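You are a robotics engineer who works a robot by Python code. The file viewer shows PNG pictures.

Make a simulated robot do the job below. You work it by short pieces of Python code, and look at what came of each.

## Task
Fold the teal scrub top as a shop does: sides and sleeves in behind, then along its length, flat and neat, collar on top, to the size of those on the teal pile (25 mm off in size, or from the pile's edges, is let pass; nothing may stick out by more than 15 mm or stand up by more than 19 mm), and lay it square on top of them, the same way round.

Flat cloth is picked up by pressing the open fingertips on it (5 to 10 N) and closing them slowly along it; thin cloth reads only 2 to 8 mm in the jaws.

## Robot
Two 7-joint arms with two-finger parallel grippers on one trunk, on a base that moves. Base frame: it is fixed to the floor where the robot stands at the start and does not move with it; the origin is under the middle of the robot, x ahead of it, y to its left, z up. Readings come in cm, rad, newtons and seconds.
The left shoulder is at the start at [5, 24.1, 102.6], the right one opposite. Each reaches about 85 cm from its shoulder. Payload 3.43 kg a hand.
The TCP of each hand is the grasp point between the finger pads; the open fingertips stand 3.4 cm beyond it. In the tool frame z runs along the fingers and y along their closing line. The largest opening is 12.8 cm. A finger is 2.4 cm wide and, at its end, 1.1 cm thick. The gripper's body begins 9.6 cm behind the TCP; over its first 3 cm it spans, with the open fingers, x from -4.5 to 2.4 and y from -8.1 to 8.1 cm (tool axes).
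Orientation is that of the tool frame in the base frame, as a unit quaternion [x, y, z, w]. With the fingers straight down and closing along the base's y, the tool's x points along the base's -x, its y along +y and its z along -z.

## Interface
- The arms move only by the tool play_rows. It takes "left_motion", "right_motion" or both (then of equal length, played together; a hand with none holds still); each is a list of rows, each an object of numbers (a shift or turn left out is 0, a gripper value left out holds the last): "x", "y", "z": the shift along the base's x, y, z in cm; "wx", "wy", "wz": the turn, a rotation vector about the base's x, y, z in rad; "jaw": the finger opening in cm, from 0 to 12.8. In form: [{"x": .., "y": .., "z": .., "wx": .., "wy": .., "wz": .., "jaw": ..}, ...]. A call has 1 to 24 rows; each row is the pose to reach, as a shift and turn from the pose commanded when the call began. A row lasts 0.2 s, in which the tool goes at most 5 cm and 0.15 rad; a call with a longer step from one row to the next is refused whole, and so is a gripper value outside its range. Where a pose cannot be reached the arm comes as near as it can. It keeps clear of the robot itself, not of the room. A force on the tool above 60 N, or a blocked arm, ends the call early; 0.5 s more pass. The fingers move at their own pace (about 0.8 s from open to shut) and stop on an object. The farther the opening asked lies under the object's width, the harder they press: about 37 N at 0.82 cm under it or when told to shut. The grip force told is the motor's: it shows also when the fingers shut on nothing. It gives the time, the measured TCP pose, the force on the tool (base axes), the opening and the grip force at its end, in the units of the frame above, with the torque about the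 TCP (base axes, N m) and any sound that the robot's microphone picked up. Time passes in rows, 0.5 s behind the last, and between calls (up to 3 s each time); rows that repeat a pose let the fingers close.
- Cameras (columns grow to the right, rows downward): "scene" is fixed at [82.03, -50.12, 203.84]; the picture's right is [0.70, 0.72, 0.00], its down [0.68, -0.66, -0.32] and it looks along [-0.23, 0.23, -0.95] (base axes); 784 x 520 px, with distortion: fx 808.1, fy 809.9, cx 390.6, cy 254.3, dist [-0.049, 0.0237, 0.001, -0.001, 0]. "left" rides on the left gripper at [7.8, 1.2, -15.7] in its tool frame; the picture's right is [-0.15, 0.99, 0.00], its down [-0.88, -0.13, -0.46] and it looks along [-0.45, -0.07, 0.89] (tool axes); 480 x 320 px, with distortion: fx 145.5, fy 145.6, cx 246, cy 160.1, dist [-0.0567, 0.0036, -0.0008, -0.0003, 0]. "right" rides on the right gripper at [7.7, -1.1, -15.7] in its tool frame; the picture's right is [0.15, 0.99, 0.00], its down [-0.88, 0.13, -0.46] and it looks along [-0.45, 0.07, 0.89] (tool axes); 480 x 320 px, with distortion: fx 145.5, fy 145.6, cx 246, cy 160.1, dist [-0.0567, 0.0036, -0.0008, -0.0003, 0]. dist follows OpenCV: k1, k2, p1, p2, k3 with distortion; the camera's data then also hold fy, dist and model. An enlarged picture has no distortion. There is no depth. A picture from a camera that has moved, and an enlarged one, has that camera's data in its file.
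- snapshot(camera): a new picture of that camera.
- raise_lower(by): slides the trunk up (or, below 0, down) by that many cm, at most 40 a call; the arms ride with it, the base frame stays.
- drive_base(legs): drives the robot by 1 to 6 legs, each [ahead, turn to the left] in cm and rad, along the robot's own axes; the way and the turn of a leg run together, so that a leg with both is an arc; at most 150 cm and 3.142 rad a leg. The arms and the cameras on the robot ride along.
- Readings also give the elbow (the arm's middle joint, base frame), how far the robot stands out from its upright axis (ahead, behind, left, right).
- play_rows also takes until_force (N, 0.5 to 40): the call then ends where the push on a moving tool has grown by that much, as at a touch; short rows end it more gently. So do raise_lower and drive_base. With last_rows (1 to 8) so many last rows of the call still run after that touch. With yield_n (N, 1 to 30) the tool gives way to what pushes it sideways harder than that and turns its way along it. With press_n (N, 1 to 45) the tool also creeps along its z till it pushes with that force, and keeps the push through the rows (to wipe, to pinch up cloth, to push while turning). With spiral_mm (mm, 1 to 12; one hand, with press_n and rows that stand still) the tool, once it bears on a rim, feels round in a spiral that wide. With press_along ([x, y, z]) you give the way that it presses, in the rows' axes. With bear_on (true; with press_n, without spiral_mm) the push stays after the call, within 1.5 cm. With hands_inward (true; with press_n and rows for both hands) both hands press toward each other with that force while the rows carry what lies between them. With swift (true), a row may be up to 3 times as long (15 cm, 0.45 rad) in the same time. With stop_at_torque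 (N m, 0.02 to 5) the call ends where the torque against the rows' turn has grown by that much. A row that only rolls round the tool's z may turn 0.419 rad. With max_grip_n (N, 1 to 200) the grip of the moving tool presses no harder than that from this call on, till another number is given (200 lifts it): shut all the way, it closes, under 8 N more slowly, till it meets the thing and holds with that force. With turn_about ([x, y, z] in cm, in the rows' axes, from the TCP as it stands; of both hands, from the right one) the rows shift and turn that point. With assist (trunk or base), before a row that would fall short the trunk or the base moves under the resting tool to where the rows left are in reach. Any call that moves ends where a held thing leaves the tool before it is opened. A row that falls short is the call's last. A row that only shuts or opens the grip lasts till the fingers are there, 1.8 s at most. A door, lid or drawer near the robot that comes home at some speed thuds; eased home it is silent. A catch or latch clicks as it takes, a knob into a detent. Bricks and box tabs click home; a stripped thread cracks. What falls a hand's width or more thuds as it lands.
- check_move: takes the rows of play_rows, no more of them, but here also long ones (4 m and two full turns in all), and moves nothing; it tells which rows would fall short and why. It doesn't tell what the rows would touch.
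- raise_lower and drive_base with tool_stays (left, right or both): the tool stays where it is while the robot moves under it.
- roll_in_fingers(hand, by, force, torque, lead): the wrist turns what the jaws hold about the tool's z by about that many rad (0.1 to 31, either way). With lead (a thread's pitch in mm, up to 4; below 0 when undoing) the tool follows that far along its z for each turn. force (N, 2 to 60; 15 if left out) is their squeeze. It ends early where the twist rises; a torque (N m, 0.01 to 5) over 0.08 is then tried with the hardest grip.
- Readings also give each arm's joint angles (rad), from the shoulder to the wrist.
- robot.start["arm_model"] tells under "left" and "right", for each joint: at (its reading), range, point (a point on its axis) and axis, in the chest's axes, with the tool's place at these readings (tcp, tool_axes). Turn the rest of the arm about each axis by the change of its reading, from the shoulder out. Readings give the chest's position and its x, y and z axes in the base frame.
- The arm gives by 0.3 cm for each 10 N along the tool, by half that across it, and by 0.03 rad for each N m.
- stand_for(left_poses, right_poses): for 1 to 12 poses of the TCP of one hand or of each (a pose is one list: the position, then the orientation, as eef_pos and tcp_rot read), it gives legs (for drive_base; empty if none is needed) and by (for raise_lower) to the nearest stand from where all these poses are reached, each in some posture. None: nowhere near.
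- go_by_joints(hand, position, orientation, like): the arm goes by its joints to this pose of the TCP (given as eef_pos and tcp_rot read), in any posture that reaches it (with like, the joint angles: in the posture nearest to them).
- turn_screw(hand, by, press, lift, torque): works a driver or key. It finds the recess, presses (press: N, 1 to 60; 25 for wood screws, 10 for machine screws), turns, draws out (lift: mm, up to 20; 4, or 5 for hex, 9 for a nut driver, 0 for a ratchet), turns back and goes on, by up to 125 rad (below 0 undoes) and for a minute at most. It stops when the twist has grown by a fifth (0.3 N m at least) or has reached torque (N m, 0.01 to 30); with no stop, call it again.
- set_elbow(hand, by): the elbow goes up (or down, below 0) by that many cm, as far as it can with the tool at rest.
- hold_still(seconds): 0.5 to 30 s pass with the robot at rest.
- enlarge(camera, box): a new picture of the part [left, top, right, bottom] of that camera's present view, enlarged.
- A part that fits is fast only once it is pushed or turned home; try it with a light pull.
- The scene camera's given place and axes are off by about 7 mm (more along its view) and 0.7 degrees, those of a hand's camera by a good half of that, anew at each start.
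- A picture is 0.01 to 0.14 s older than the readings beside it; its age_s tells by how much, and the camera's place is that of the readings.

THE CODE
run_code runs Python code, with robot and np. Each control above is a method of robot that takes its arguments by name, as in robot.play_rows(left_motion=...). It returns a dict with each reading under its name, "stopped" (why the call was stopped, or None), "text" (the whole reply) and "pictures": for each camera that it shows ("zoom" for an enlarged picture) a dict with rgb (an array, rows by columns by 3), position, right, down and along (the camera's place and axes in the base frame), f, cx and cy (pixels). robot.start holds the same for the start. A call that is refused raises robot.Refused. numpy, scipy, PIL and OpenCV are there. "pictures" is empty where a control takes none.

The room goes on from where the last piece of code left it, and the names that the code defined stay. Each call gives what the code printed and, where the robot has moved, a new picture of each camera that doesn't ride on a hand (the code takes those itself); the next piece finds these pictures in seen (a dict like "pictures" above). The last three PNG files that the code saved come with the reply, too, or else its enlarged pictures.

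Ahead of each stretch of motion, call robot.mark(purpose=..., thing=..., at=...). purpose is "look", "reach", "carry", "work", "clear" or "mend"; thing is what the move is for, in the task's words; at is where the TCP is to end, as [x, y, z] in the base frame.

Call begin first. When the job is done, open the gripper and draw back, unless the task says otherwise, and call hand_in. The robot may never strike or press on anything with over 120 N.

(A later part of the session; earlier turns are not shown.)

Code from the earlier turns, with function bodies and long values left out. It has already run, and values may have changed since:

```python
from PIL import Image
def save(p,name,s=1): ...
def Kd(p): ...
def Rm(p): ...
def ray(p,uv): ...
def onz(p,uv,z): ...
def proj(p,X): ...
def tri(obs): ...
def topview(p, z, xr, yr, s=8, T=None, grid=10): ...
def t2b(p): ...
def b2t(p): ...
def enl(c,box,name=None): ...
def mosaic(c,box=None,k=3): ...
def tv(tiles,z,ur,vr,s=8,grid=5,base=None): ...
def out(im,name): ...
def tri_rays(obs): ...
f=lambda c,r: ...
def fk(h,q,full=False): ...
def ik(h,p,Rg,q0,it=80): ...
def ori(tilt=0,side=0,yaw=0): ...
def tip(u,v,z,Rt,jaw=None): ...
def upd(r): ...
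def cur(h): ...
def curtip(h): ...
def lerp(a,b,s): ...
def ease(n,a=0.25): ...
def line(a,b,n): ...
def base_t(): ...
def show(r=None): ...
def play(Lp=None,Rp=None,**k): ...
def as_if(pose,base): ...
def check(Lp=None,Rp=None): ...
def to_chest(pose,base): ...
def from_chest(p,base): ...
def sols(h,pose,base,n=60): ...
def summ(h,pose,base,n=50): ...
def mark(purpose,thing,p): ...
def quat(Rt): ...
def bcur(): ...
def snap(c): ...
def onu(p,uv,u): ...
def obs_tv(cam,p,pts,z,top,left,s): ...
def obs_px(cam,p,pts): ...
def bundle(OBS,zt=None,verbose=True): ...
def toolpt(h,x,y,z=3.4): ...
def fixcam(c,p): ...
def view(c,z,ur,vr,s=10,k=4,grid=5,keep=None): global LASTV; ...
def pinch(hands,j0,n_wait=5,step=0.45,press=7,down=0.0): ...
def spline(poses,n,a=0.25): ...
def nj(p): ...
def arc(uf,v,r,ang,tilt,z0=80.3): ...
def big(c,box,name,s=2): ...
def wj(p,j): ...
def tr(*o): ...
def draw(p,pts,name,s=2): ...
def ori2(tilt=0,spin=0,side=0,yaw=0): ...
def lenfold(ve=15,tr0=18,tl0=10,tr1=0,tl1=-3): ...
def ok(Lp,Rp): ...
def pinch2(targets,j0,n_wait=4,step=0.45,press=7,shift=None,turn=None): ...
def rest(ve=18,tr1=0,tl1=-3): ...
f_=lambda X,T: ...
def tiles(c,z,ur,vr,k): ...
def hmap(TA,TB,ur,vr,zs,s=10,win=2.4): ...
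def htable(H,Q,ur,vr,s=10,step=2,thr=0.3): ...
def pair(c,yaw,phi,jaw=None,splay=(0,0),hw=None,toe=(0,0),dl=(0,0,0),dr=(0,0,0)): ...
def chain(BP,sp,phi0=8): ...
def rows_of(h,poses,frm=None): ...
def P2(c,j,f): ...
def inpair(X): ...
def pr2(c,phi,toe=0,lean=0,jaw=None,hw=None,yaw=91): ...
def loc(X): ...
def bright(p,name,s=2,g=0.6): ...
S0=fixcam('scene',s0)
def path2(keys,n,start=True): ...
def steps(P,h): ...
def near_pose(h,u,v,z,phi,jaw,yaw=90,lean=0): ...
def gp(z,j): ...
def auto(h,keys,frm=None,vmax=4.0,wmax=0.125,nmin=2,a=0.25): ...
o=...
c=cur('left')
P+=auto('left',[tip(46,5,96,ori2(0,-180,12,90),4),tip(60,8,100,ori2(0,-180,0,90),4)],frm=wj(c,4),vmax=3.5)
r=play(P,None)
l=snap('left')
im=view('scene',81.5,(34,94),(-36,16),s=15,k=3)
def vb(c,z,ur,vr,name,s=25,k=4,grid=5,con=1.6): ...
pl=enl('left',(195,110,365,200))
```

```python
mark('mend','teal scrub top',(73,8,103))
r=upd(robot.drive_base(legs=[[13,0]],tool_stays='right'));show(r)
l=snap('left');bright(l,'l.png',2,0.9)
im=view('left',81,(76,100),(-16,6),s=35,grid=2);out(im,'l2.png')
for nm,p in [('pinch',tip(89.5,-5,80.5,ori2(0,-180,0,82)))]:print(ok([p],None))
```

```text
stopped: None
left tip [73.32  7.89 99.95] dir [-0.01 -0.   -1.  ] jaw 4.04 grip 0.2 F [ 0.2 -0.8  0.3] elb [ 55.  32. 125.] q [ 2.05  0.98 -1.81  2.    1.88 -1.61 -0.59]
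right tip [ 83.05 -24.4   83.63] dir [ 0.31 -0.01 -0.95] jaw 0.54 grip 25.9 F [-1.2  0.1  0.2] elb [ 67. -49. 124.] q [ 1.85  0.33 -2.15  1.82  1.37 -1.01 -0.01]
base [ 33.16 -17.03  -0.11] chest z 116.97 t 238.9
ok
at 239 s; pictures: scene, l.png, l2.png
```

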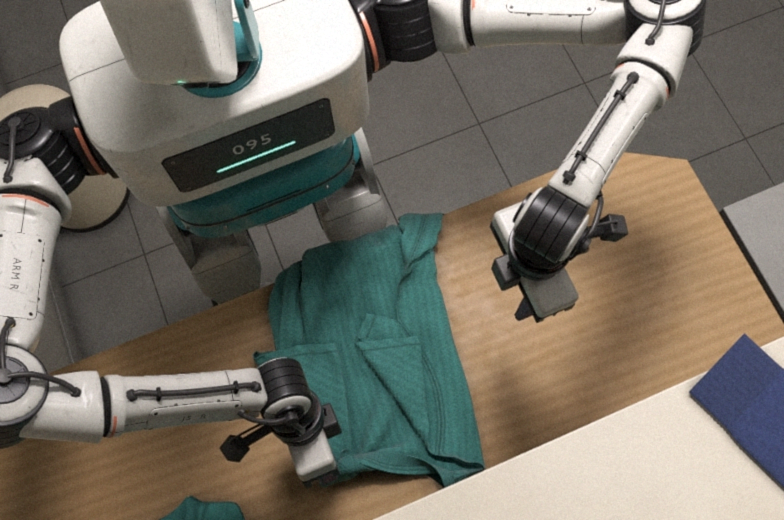

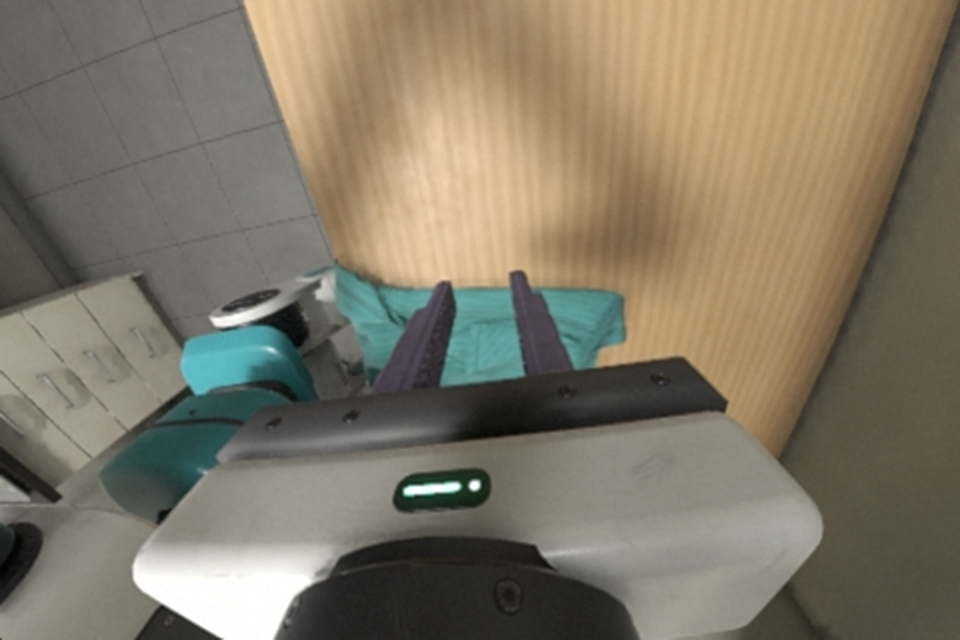

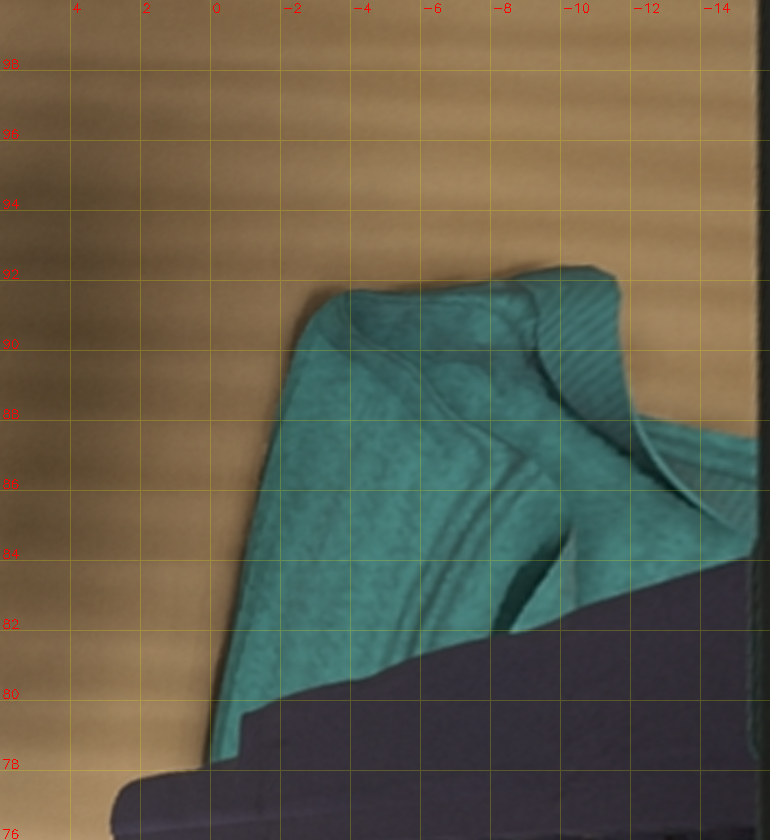

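```python
yw=80;d=np.array([np.sin(np.radians(yw)),-np.cos(np.radians(yw)),0])
j0=5.4;nearp=np.array([87.4,-4.0,0])
g=lambda z:tip(*(nearp+d*j0/2+[0,0,z]),ori2(0,-180,3,yw),j0)
P=auto('left',[g(86),g(82.2)],vmax=3.8)
print(len(P),ok(P,None))
mark('mend','teal scrub top',(88,-4.2,84))
r=play(P,None)
r=pinch2({'left':g(81.0)},j0,n_wait=5,step=0.5,press=6,shift={'left':-d*j0/2});show(r)
l=snap('left');bright(l,'l.png',2,0.9)
```

```text
23 ok
stopped: None
left tip [87.49 -4.07 80.42] dir [-0.05 -0.   -1.  ] jaw 0.38 grip 36.7 F [ 2.4 -1.1  6.6] elb [ 68.  16. 116.] q [ 1.56  0.35 -1.88  1.2   1.71 -1.31 -0.92]
right tip [ 82.98 -24.4   83.66] dir [ 0.31 -0.01 -0.95] jaw 0.54 grip 25.8 F [-1.6 -0.5  0.8] elb [ 67. -49. 124.] q [ 1.85  0.33 -2.15  1.82  1.37 -1.01 -0.01]
base [ 33.15 -17.03  -0.11] chest z 116.99 t 247.7
at 248 s; pictures: scene, l.png
```

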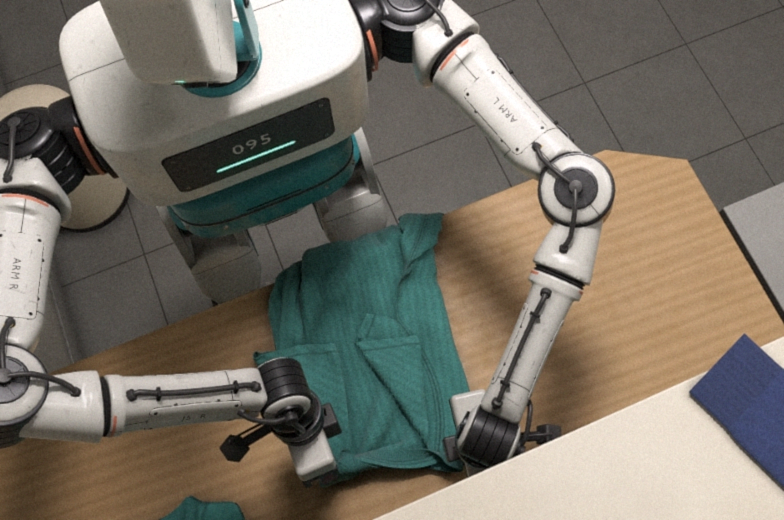

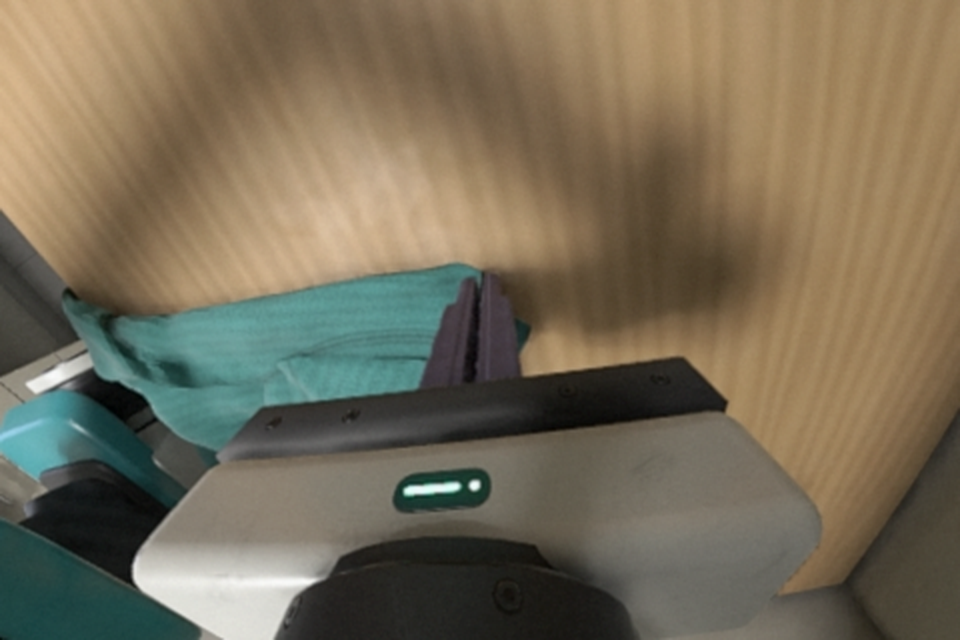

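```python
k1=pair((91,-13.6,84.2),87,18,hw=10.8);k2=pair((110.5,-13,83.2),90,44,hw=11.0)
a,b=path2([k1,k2],22)
print(steps(a,'left'),steps(b,'right'),ok(a,b))
for u_ in (116,118):
    print(ok([near_pose('left',u_,-2,81.6,45,2)],[near_pose('right',u_,-24,81.6,45,2)]))
```

```text
(np.float64(2.55), np.float64(0.056)) (np.float64(2.52), np.float64(0.071)) ok
l:row 1 (row 1: the arm is stretched; short by 1.5;r:row 1 (row 1: the arm is stretched; short by 3.1
l:row 1 (row 1: the arm is stretched; short by 4.9;r:row 1 (row 1: the arm is stretched; short by 5.4
at 248 s; pictures: scene
```

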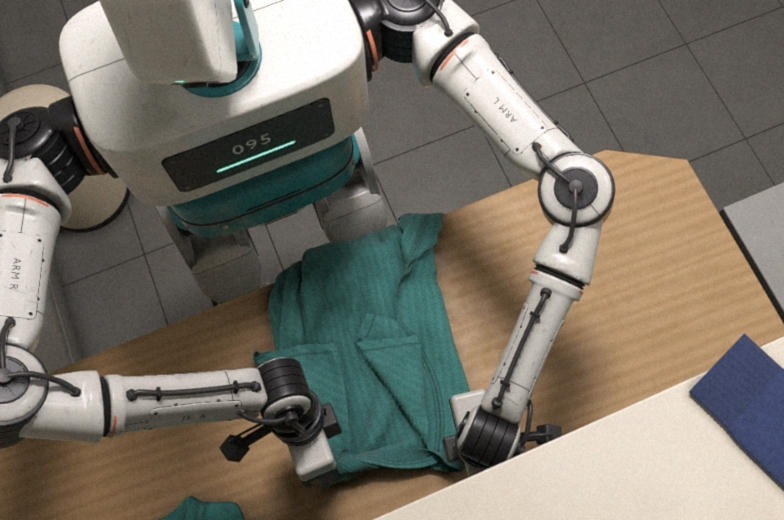

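```python
mark('mend','teal scrub top',(108,-13,85.6))
r=play(a,b);show(r)
vb('scene',81,(44,92),(-38,14),'s.png',s=18,k=3,con=1.6)
l=snap('left');bright(l,'l.png',2,0.8)
r_=snap('right');bright(r_,'r.png',2,0.8)
```

```text
stopped: None
left tip [110.43  -1.94  82.95] dir [ 0.69  0.01 -0.72] jaw 0.38 grip 37.0 F [ 1.4 -0.4 -1.5] elb [ 69.  14. 113.] q [ 1.48  0.26 -1.96  0.95  0.99 -0.69 -0.42]
right tip [110.53 -24.01  83.21] dir [ 0.7   0.   -0.72] jaw 0.53 grip 25.9 F [-3.  -0.7  0.8] elb [ 69. -40. 114.] q [ 1.52  0.04 -2.12  0.8   1.14 -0.68 -0.35]
base [ 33.15 -17.03  -0.11] chest z 116.91 t 252.7
at 254 s; pictures: scene, s.png, l.png, r.png
```

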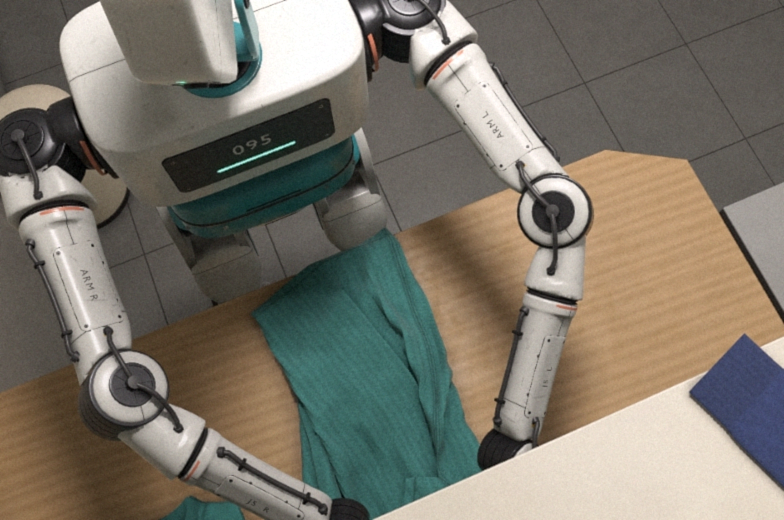

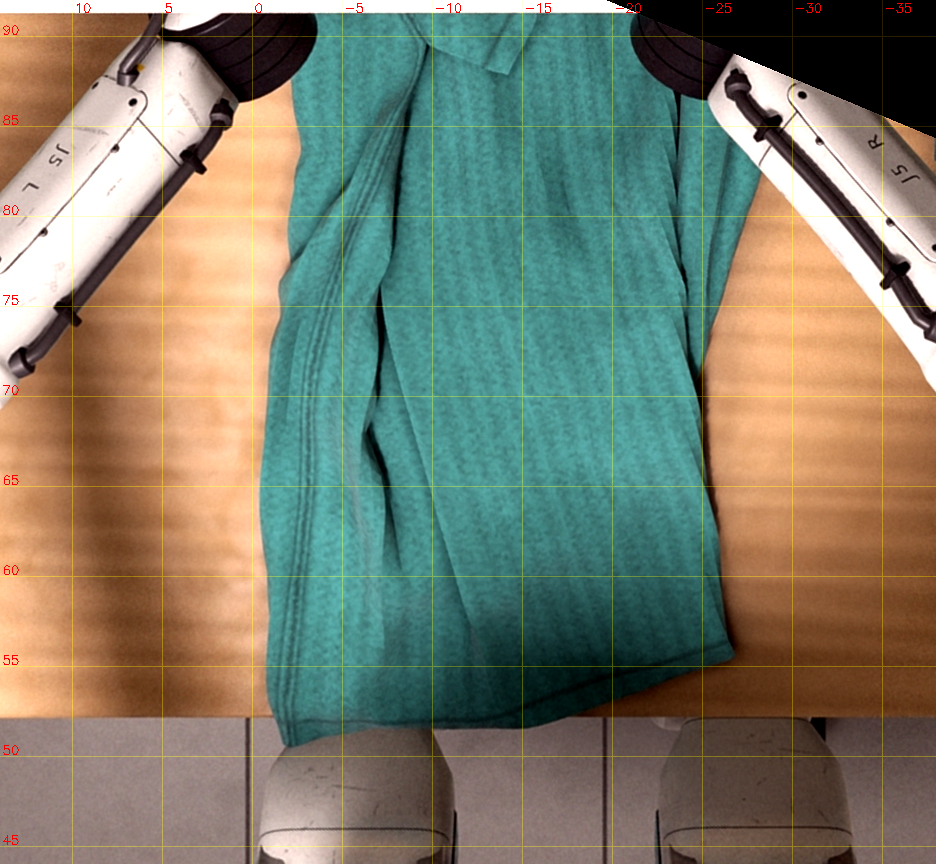

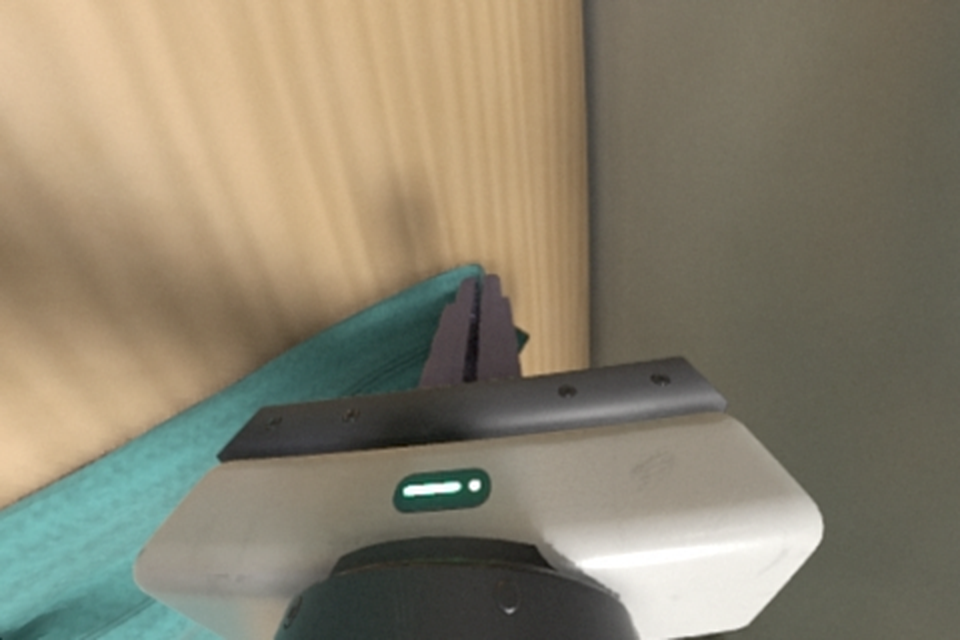

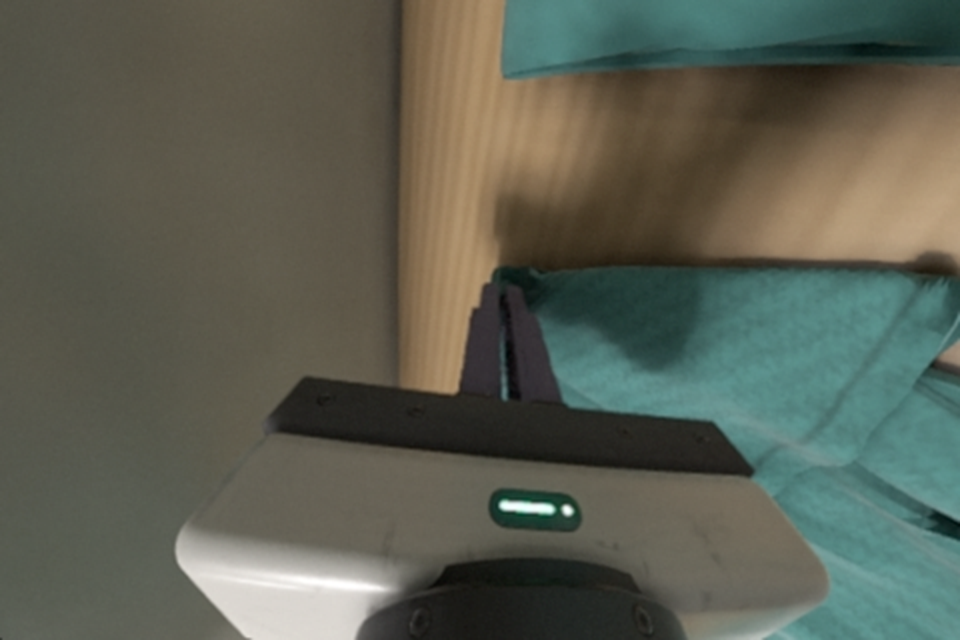

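```python
def sweep(h,v,u0,ph0,ph1,j=2.4,L=5.8):
    P=[near_pose(h,u0,v,curtip(h)[2]-0.15,ph0,x) for x in (1.6,j,j,j)]
    for s,z in [(0.1,82.7),(0.28,82.25),(0.48,81.9),(0.68,81.7),(0.86,81.6),(1,81.7)]:
        P.append(near_pose(h,u0+L*s,v,z,ph0+(ph1-ph0)*min(1,s*1.4),j))
    return P
for dz in (-10,-13,-16):
    B=tuple(base_t())+(dz,)
    print(dz,ok([as_if(near_pose('left',116.1,-2,81.7,51,2.4),B)],[as_if(near_pose('right',116.1,-24.5,81.7,51,2.4),B)]))
```

```text
-10 ok
-13 ok
-16 ok
at 254 s; pictures: scene
```

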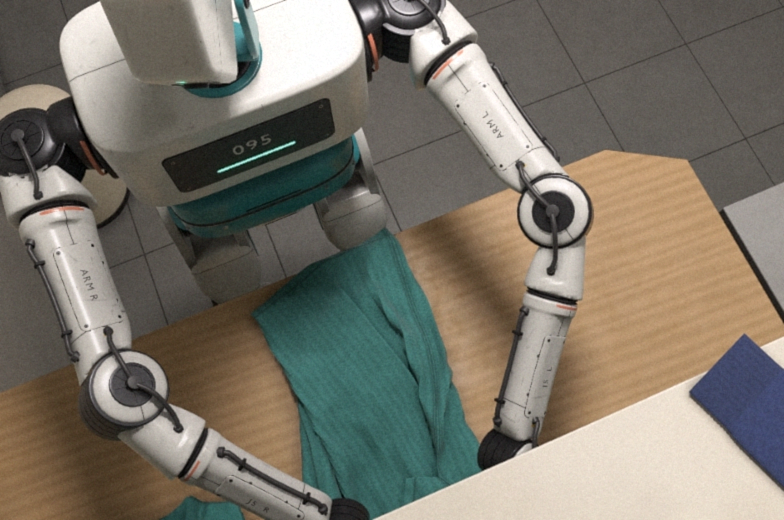

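```python
mark('mend','teal scrub top',(108,-13,85.6))
r=upd(robot.raise_lower(by=-11,tool_stays='both'));show(r)
def sweep(h,ph0,ph1,j=2.4,L=6.0,dv=0,zs=(82.7,82.4,82.2,82.05,82.0,82.2)):
    t=curtip(h);u0=t[0]-0.2
    P=[near_pose(h,u0,t[1],t[2]-0.15,ph0,x) for x in (1.6,j,j,j)]
    for s,z in zip((0.1,0.28,0.48,0.68,0.86,1),zs):
        P.append(near_pose(h,u0+L*s,t[1]+dv*s,z,ph0+(ph1-ph0)*min(1,s*1.4),j))
    return P
a=sweep('left',44,51,dv=0.5);b=sweep('right',44,51,dv=-0.5)
a+=spline([a[-1],tip(114.5,-1,87.5,ori2(0,-180,-48,90),3),tip(99,-3,98,ori2(0,-180,-32,90),4)],11,0.2)
b+=spline([b[-1],tip(114.5,-24.5,87.5,ori2(0,0,-48,90),3),tip(99,-22,98,ori2(0,0,-32,90),4)],11,0.2)
print(steps(a,'left'),steps(b,'right'),ok(a,b))
assert ok(a,b)=='ok'
r=play(a,b);show(r)
vb('left',81.2,(80,124),(-22,8),'l.png',s=20,con=1.8)
vb('right',81.2,(80,124),(-40,-6),'r.png',s=20,con=1.8)
```

```text
stopped: None
left tip [110.4   -1.9   82.99] dir [ 0.69  0.01 -0.72] jaw 0.38 grip 37.0 F [ 2.2 -0.5 -1.9] elb [ 68.  16. 109.] q [ 1.68  0.33 -1.92  1.09  1.15 -0.84 -0.53]
right tip [110.46 -23.99  83.27] dir [ 0.7   0.   -0.72] jaw 0.53 grip 25.5 F [-1.9 -1.2  0.1] elb [ 69. -43. 110.] q [ 1.73  0.11 -2.05  0.96  1.27 -0.82 -0.45]
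base [ 33.15 -17.03  -0.11] chest z 105.99 t 255.9
(np.float64(5.05), np.float64(0.077)) (np.float64(5.06), np.float64(0.077)) ok
Traceback (most recent call last):
  File "code117", line 14, in <module>
    r=play(a,b);show(r)
  File "code8", line 46, in play
    return upd(robot.play_rows(**a,**k))
               ~~~~~~~~~~~~~~~^^^^^^^^^
Refused: row 19 steps farther than a row can; nothing moved
at 256 s; pictures: scene
```

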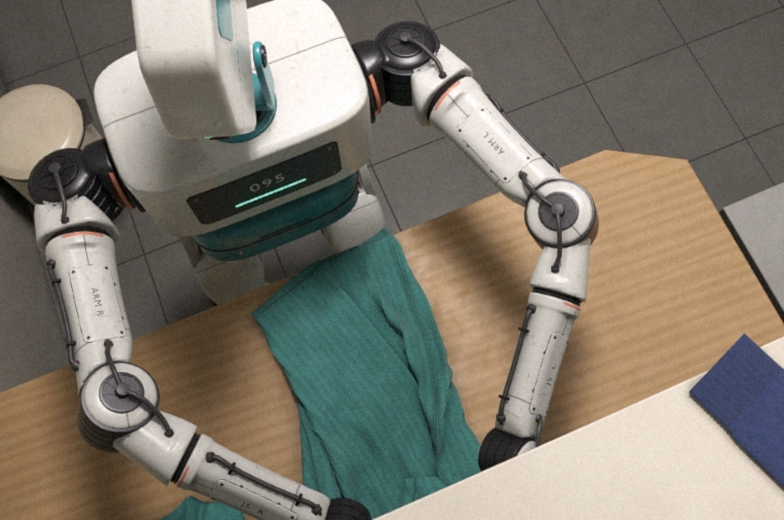

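```python
a=sweep('left',44,51,dv=0.5);b=sweep('right',44,51,dv=-0.5)
a+=spline([a[-1],tip(114.5,-1,87.5,ori2(0,-180,-48,90),3),tip(99,-3,98,ori2(0,-180,-32,90),4)],14,0.2)
b+=spline([b[-1],tip(114.5,-24.5,87.5,ori2(0,0,-48,90),3),tip(99,-22,98,ori2(0,0,-32,90),4)],14,0.2)
print(steps(a,'left'),steps(b,'right'),ok(a,b))
assert ok(a,b)=='ok'
r=play(a,b);show(r)
vb('left',81.2,(80,124),(-22,8),'l.png',s=20,con=1.8)
vb('right',81.2,(80,124),(-40,-6),'r.png',s=20,con=1.8)
```

```text
(np.float64(3.87), np.float64(0.059)) (np.float64(3.88), np.float64(0.059)) ok
stopped: None
left tip [98.99 -3.02 97.91] dir [ 0.53 -0.   -0.85] jaw 3.89 grip 0.0 F [ 1.6 -0.5 -0.7] elb [ 65.  19. 118.] q [ 2.    0.45 -1.76  1.37  1.51 -1.31 -0.63]
right tip [ 99.07 -22.04  98.  ] dir [ 0.53  0.   -0.85] jaw 4.02 grip 0.0 F [-1.4 -0.4  0.7] elb [ 66. -46. 120.] q [ 2.05  0.21 -1.85  1.23  1.59 -1.26 -0.54]
base [ 33.15 -17.03  -0.11] chest z 106.06 t 261.2
at 261 s; pictures: scene, l.png, r.png
```

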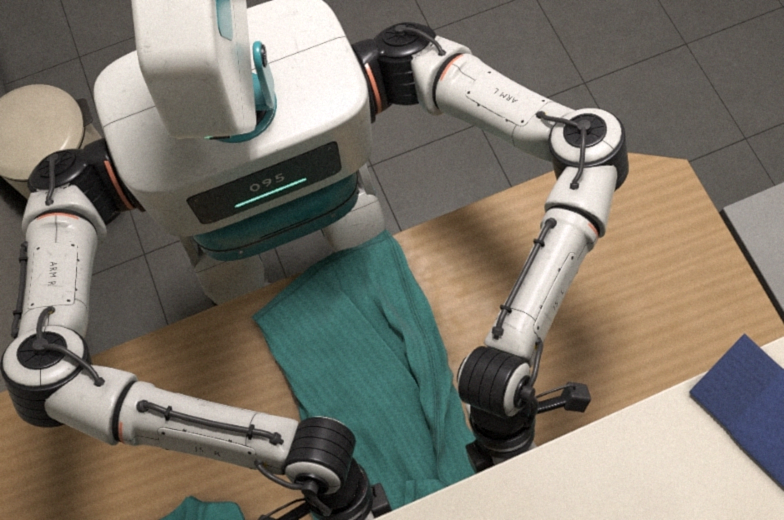

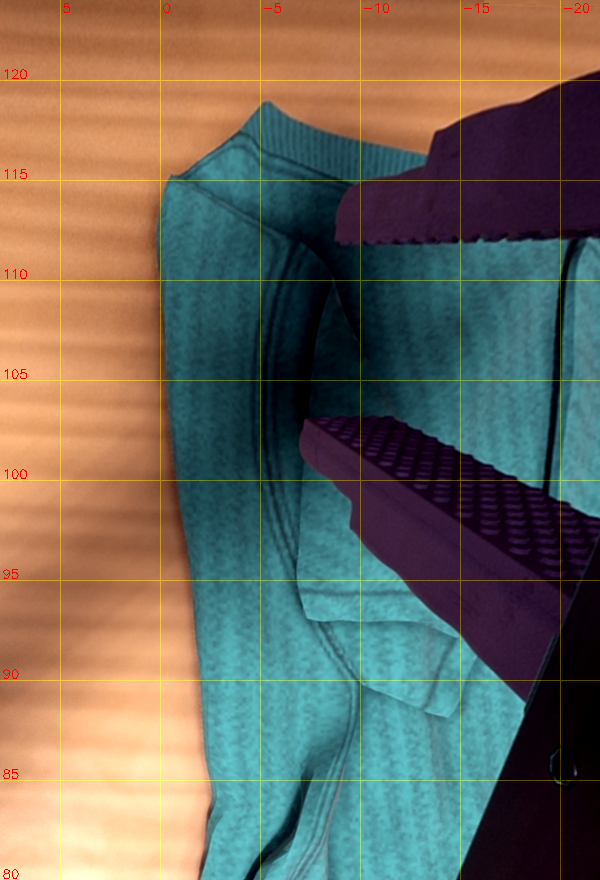

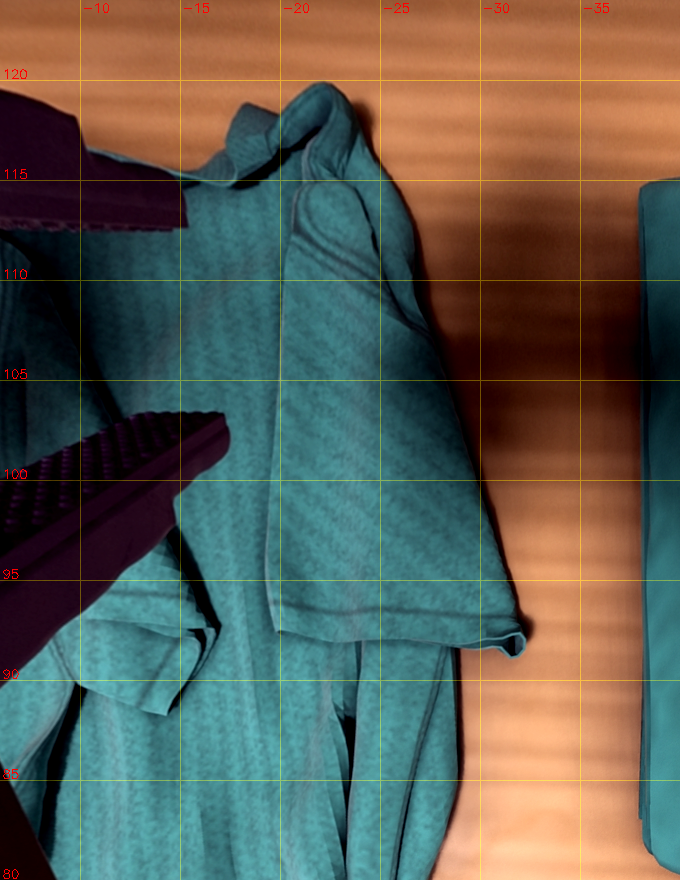

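```python
pts={'collar':(370,640),'shoulder':(377,517),'cuffT':(412,352),'cuffB':(541,370),'armpit':(541,411),'hem':(845,287),'hem2':(938,457)}
X={k:b2t(onz(S0,np.array([p])/1.3,80.4))[0][:2] for k,p in pts.items()}
e=X['hem']-X['armpit'];e/=np.linalg.norm(e);nn=np.array([-e[1],e[0]]);nn*=-np.sign(nn[0])
for k in X:print(k,X[k].round(1),'s,l',round((X[k]-X['collar'])@e,1),round((X[k]-X['collar'])@nn,1))
pr_=enl('right',(170,110,330,200));bright(pr_,'r.png',2.2,0.7)
pl=enl('left',(185,130,305,200));bright(pl,'l.png',2.2,0.7)
vb('scene',81,(48,92),(-36,8),'s.png',s=22,k=4,con=2)
```

```text
collar [ 82.8 -31.3] s,l 0.0 0.0
shoulder [ 70.1 -25.7] s,l 5.5 12.7
cuffT [ 52.8 -14.6] s,l 16.5 30.1
cuffB [61.2 -1. ] s,l 30.2 21.8
armpit [65.9 -3. ] s,l 28.2 17.1
hem [66.2 38.4] s,l 69.6 17.1
hem2 [89.6 38.2] s,l 69.6 -6.3
at 261 s; pictures: r.png, l.png, s.png
```

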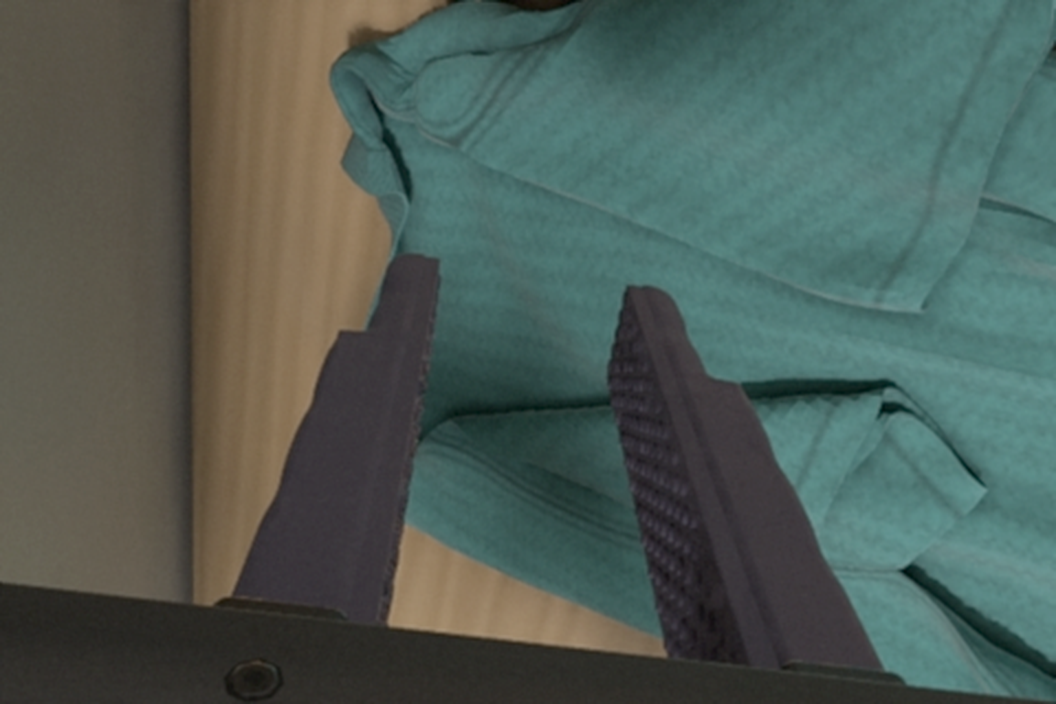

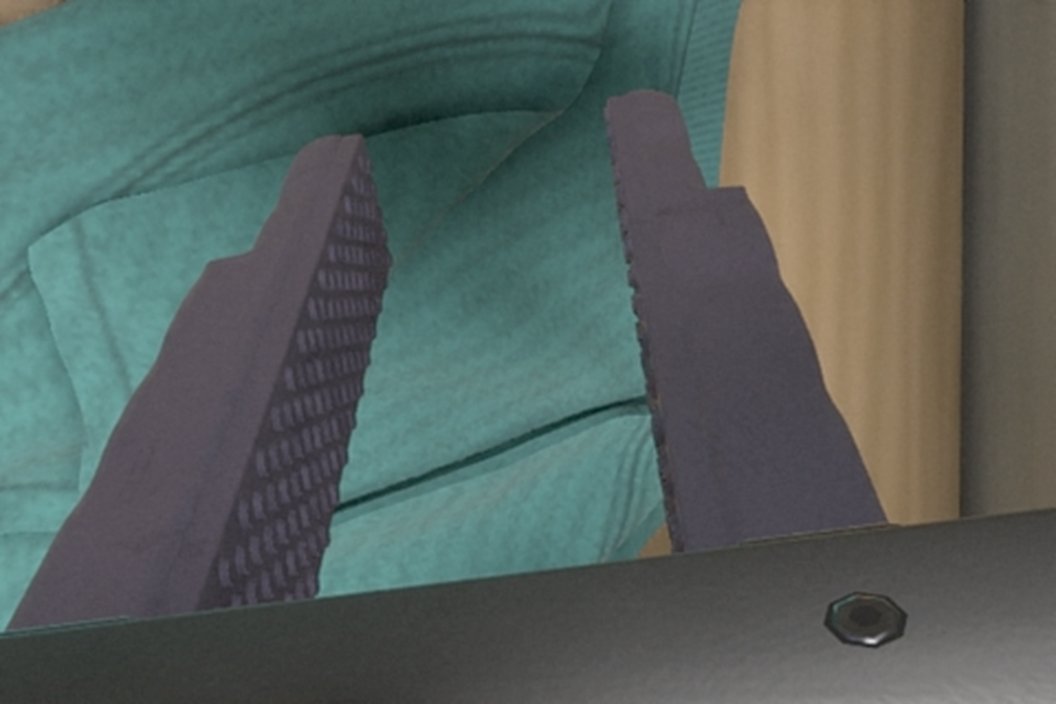

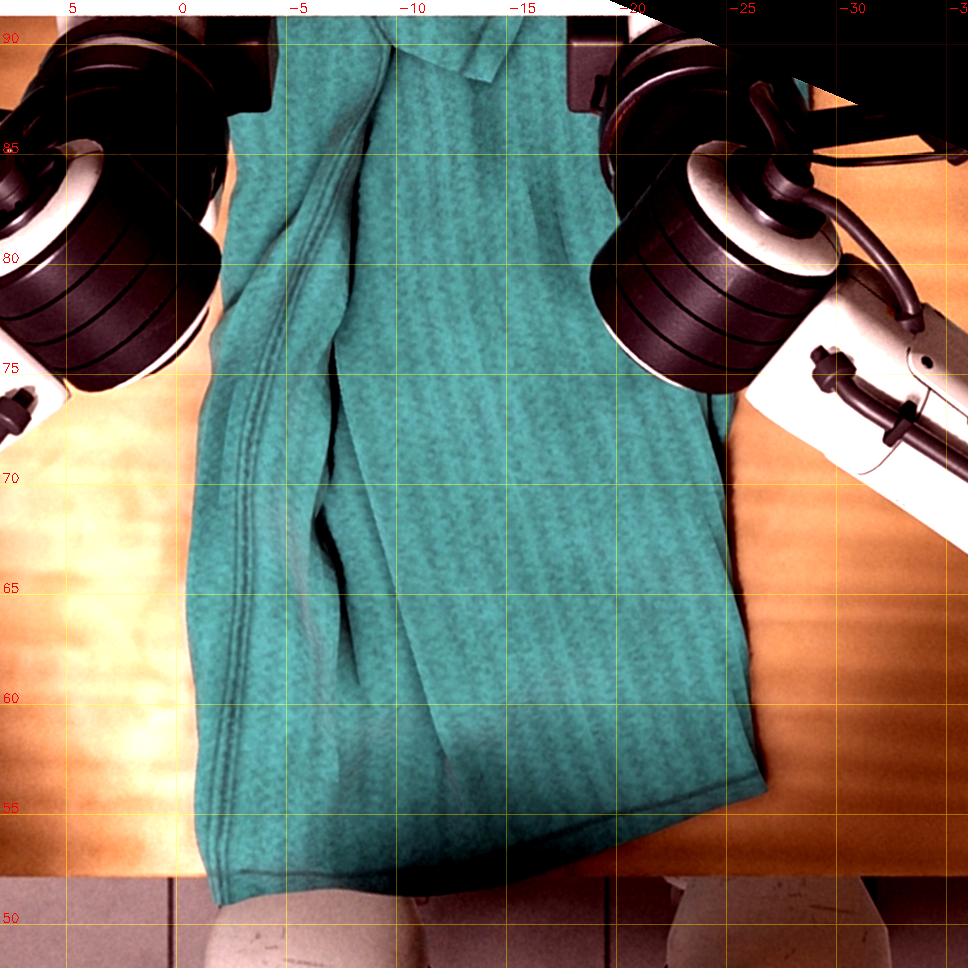

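```python
yw=75;j0=4.6
g=lambda z:tip(82,-26.3,z,ori2(0,0,0,yw),j0)
lp=tip(80,9,97,ori2(0,-180,-10,90),4)
b=auto('right',[tip(86,-25.5,90,ori2(0,0,-10,80),j0),g(82.4)],vmax=3.8)
a=line(cur('left'),lp,len(b))
print(len(b),steps(a,'left'),ok(a,b))
mark('mend','teal scrub top',(82,-26.3,84))
r=play(a,b)
pr_=enl('right',(170,90,330,200));bright(pr_,'r.png',2.2,0.7)
vb('right',80.8,(70,96),(-36,-18),'r2.png',s=30,con=1.8,grid=2)
show(r)
```

```text
11 (np.float64(2.59), np.float64(0.046)) ok
stopped: None
left tip [79.98  8.96 97.05] dir [ 0.18 -0.   -0.98] jaw 3.89 grip 0.1 F [ 0.3 -0.3 -1.4] elb [ 56.  31. 117.] q [ 2.15  0.92 -1.74  1.8   1.84 -1.66 -0.7 ]
right tip [ 81.99 -26.26  82.29] dir [-0.01 -0.   -1.  ] jaw 4.62 grip 0.1 F [-2.1  0.8  0.2] elb [ 66. -51. 114.] q [ 1.88  0.4  -1.9   1.56  1.87 -1.39 -0.23]
base [ 33.15 -17.03  -0.11] chest z 105.97 t 263.8
at 264 s; pictures: scene, r.png, r2.png
```

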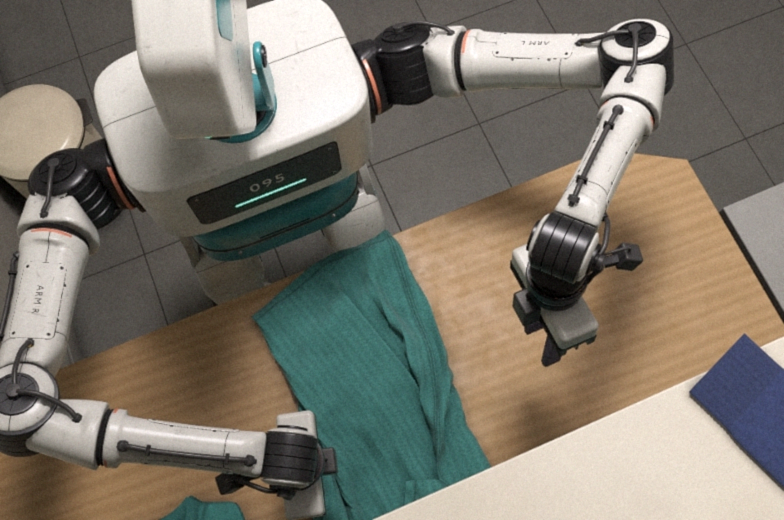

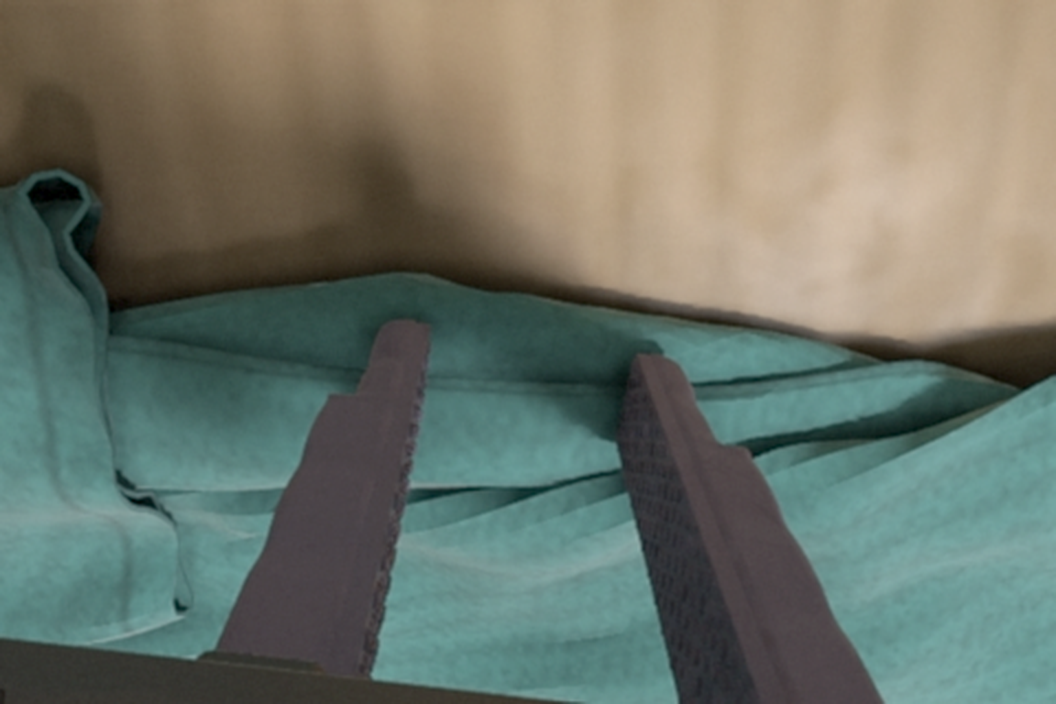

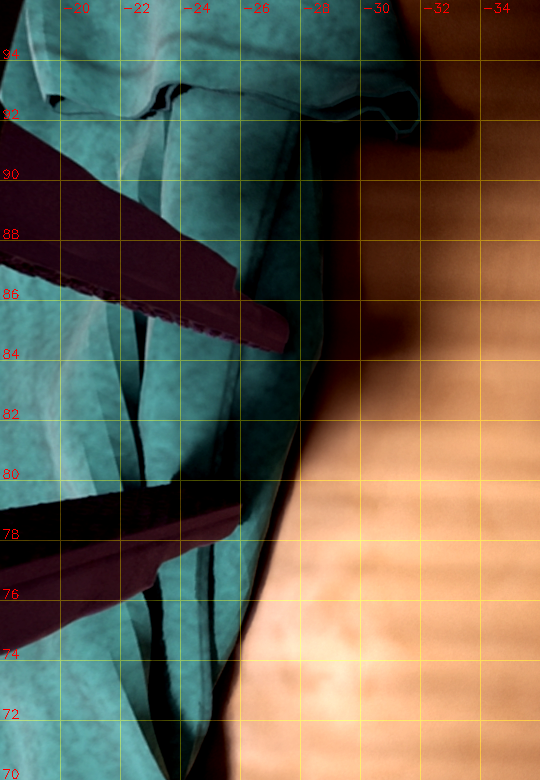

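```python
yw=80
g=lambda z,j:tip(82,-25.1,z,ori2(0,0,0,yw),j)
P=[tip(82,-25.5,82.6,ori2(0,0,0,78),j0),g(82.0,j0),g(81.15,j0),g(81.1,j0)]+[g(81.1,j) for j in (4,3.3,2.6,1.9,1.2,0.6,0,0,0)]
r=play(None,P);show(r)
pr_=enl('right',(170,90,330,200));bright(pr_,'r.png',2.2,0.7)
```

```text
stopped: None
left tip [80.01  8.96 97.03] dir [ 0.17 -0.   -0.98] jaw 3.89 grip 0.0 F [ 0.4 -0.3 -1.4] elb [ 56.  31. 117.] q [ 2.14  0.92 -1.74  1.8   1.84 -1.66 -0.69]
right tip [ 82.02 -25.12  81.19] dir [ 0. -0. -1.] jaw 0.3 grip 37.3 F [-1.8  0.3  1.8] elb [ 67. -51. 114.] q [ 1.87  0.37 -1.91  1.55  1.85 -1.36 -0.3 ]
base [ 33.15 -17.03  -0.11] chest z 106.06 t 267.0
at 267 s; pictures: scene, r.png
```

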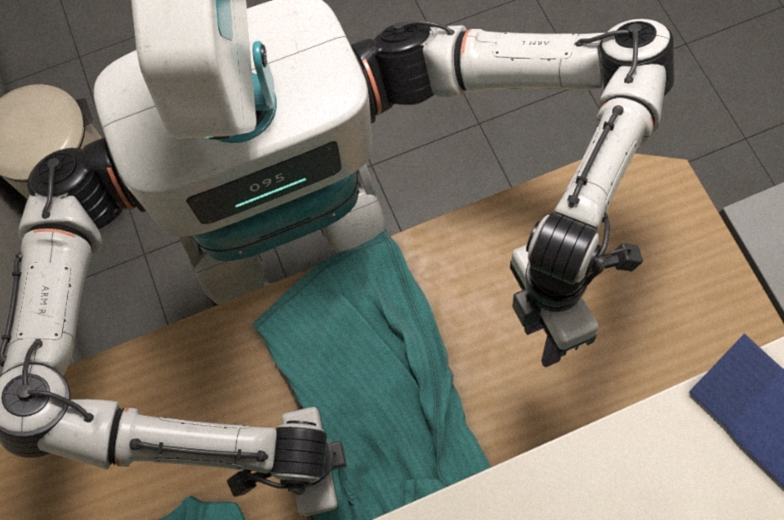

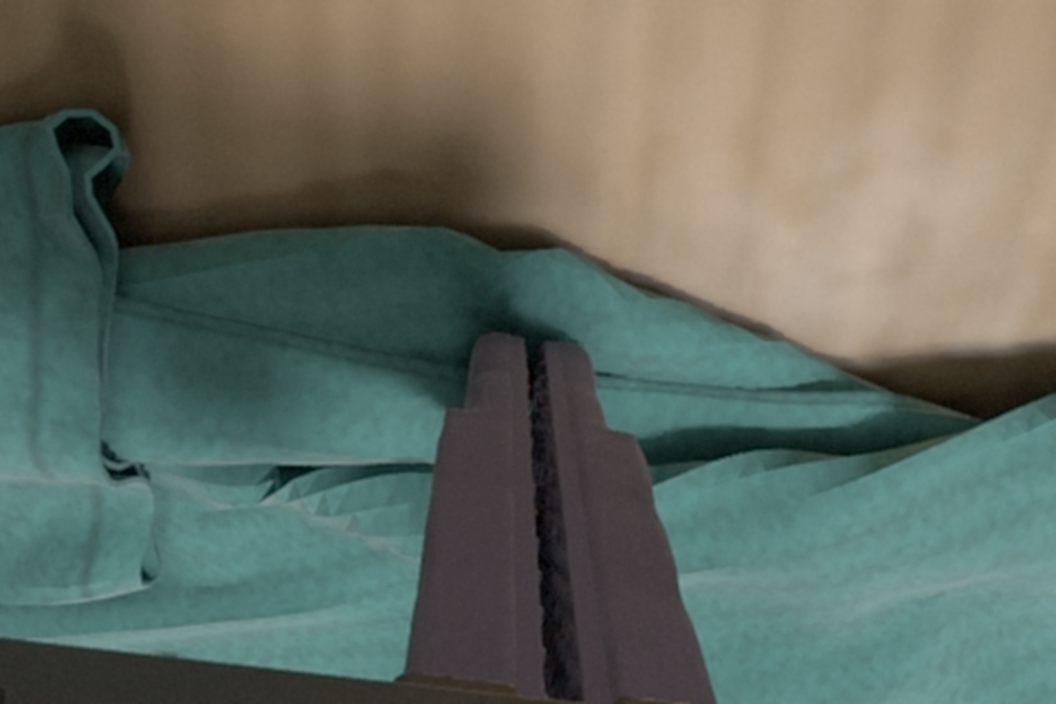

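```python
Rr=ori2(0,0,0,80)
P=auto('right',[tip(82.5,-28,86.5,Rr),tip(84.5,-39.5,89.5,ori2(-10,0,-5,90))],frm=nj(cur('right')),vmax=2.4)
print(len(P),ok(None,P),P[-1][1][:,2])
mark('mend','teal scrub top',(84.5,-39,93))
r=play(None,P);show(r)
vb('scene',81,(44,92),(-48,10),'s.png',s=17,k=3,con=1.7)
r_=snap('right');bright(r_,'r.png',2,0.8)
l=snap('left');bright(l,'l.png',2,0.8)
```

```text
15 ok [ 0.08583165 -0.17364818 -0.98106026]
stopped: None
left tip [80.02  8.96 97.03] dir [ 0.17 -0.   -0.98] jaw 3.89 grip 0.0 F [-0.   0.3 -0.6] elb [ 56.  31. 117.] q [ 2.14  0.92 -1.74  1.8   1.84 -1.66 -0.7 ]
right tip [ 84.47 -39.52  89.49] dir [ 0.08 -0.18 -0.98] jaw 0.29 grip 37.1 F [-1.   1.4 -0.5] elb [ 62. -57. 118.] q [ 2.05  0.61 -1.94  1.6   1.79 -1.58 -0.65]
base [ 33.15 -17.03  -0.11] chest z 105.95 t 270.4
at 271 s; pictures: scene, s.png, r.png, l.png
```

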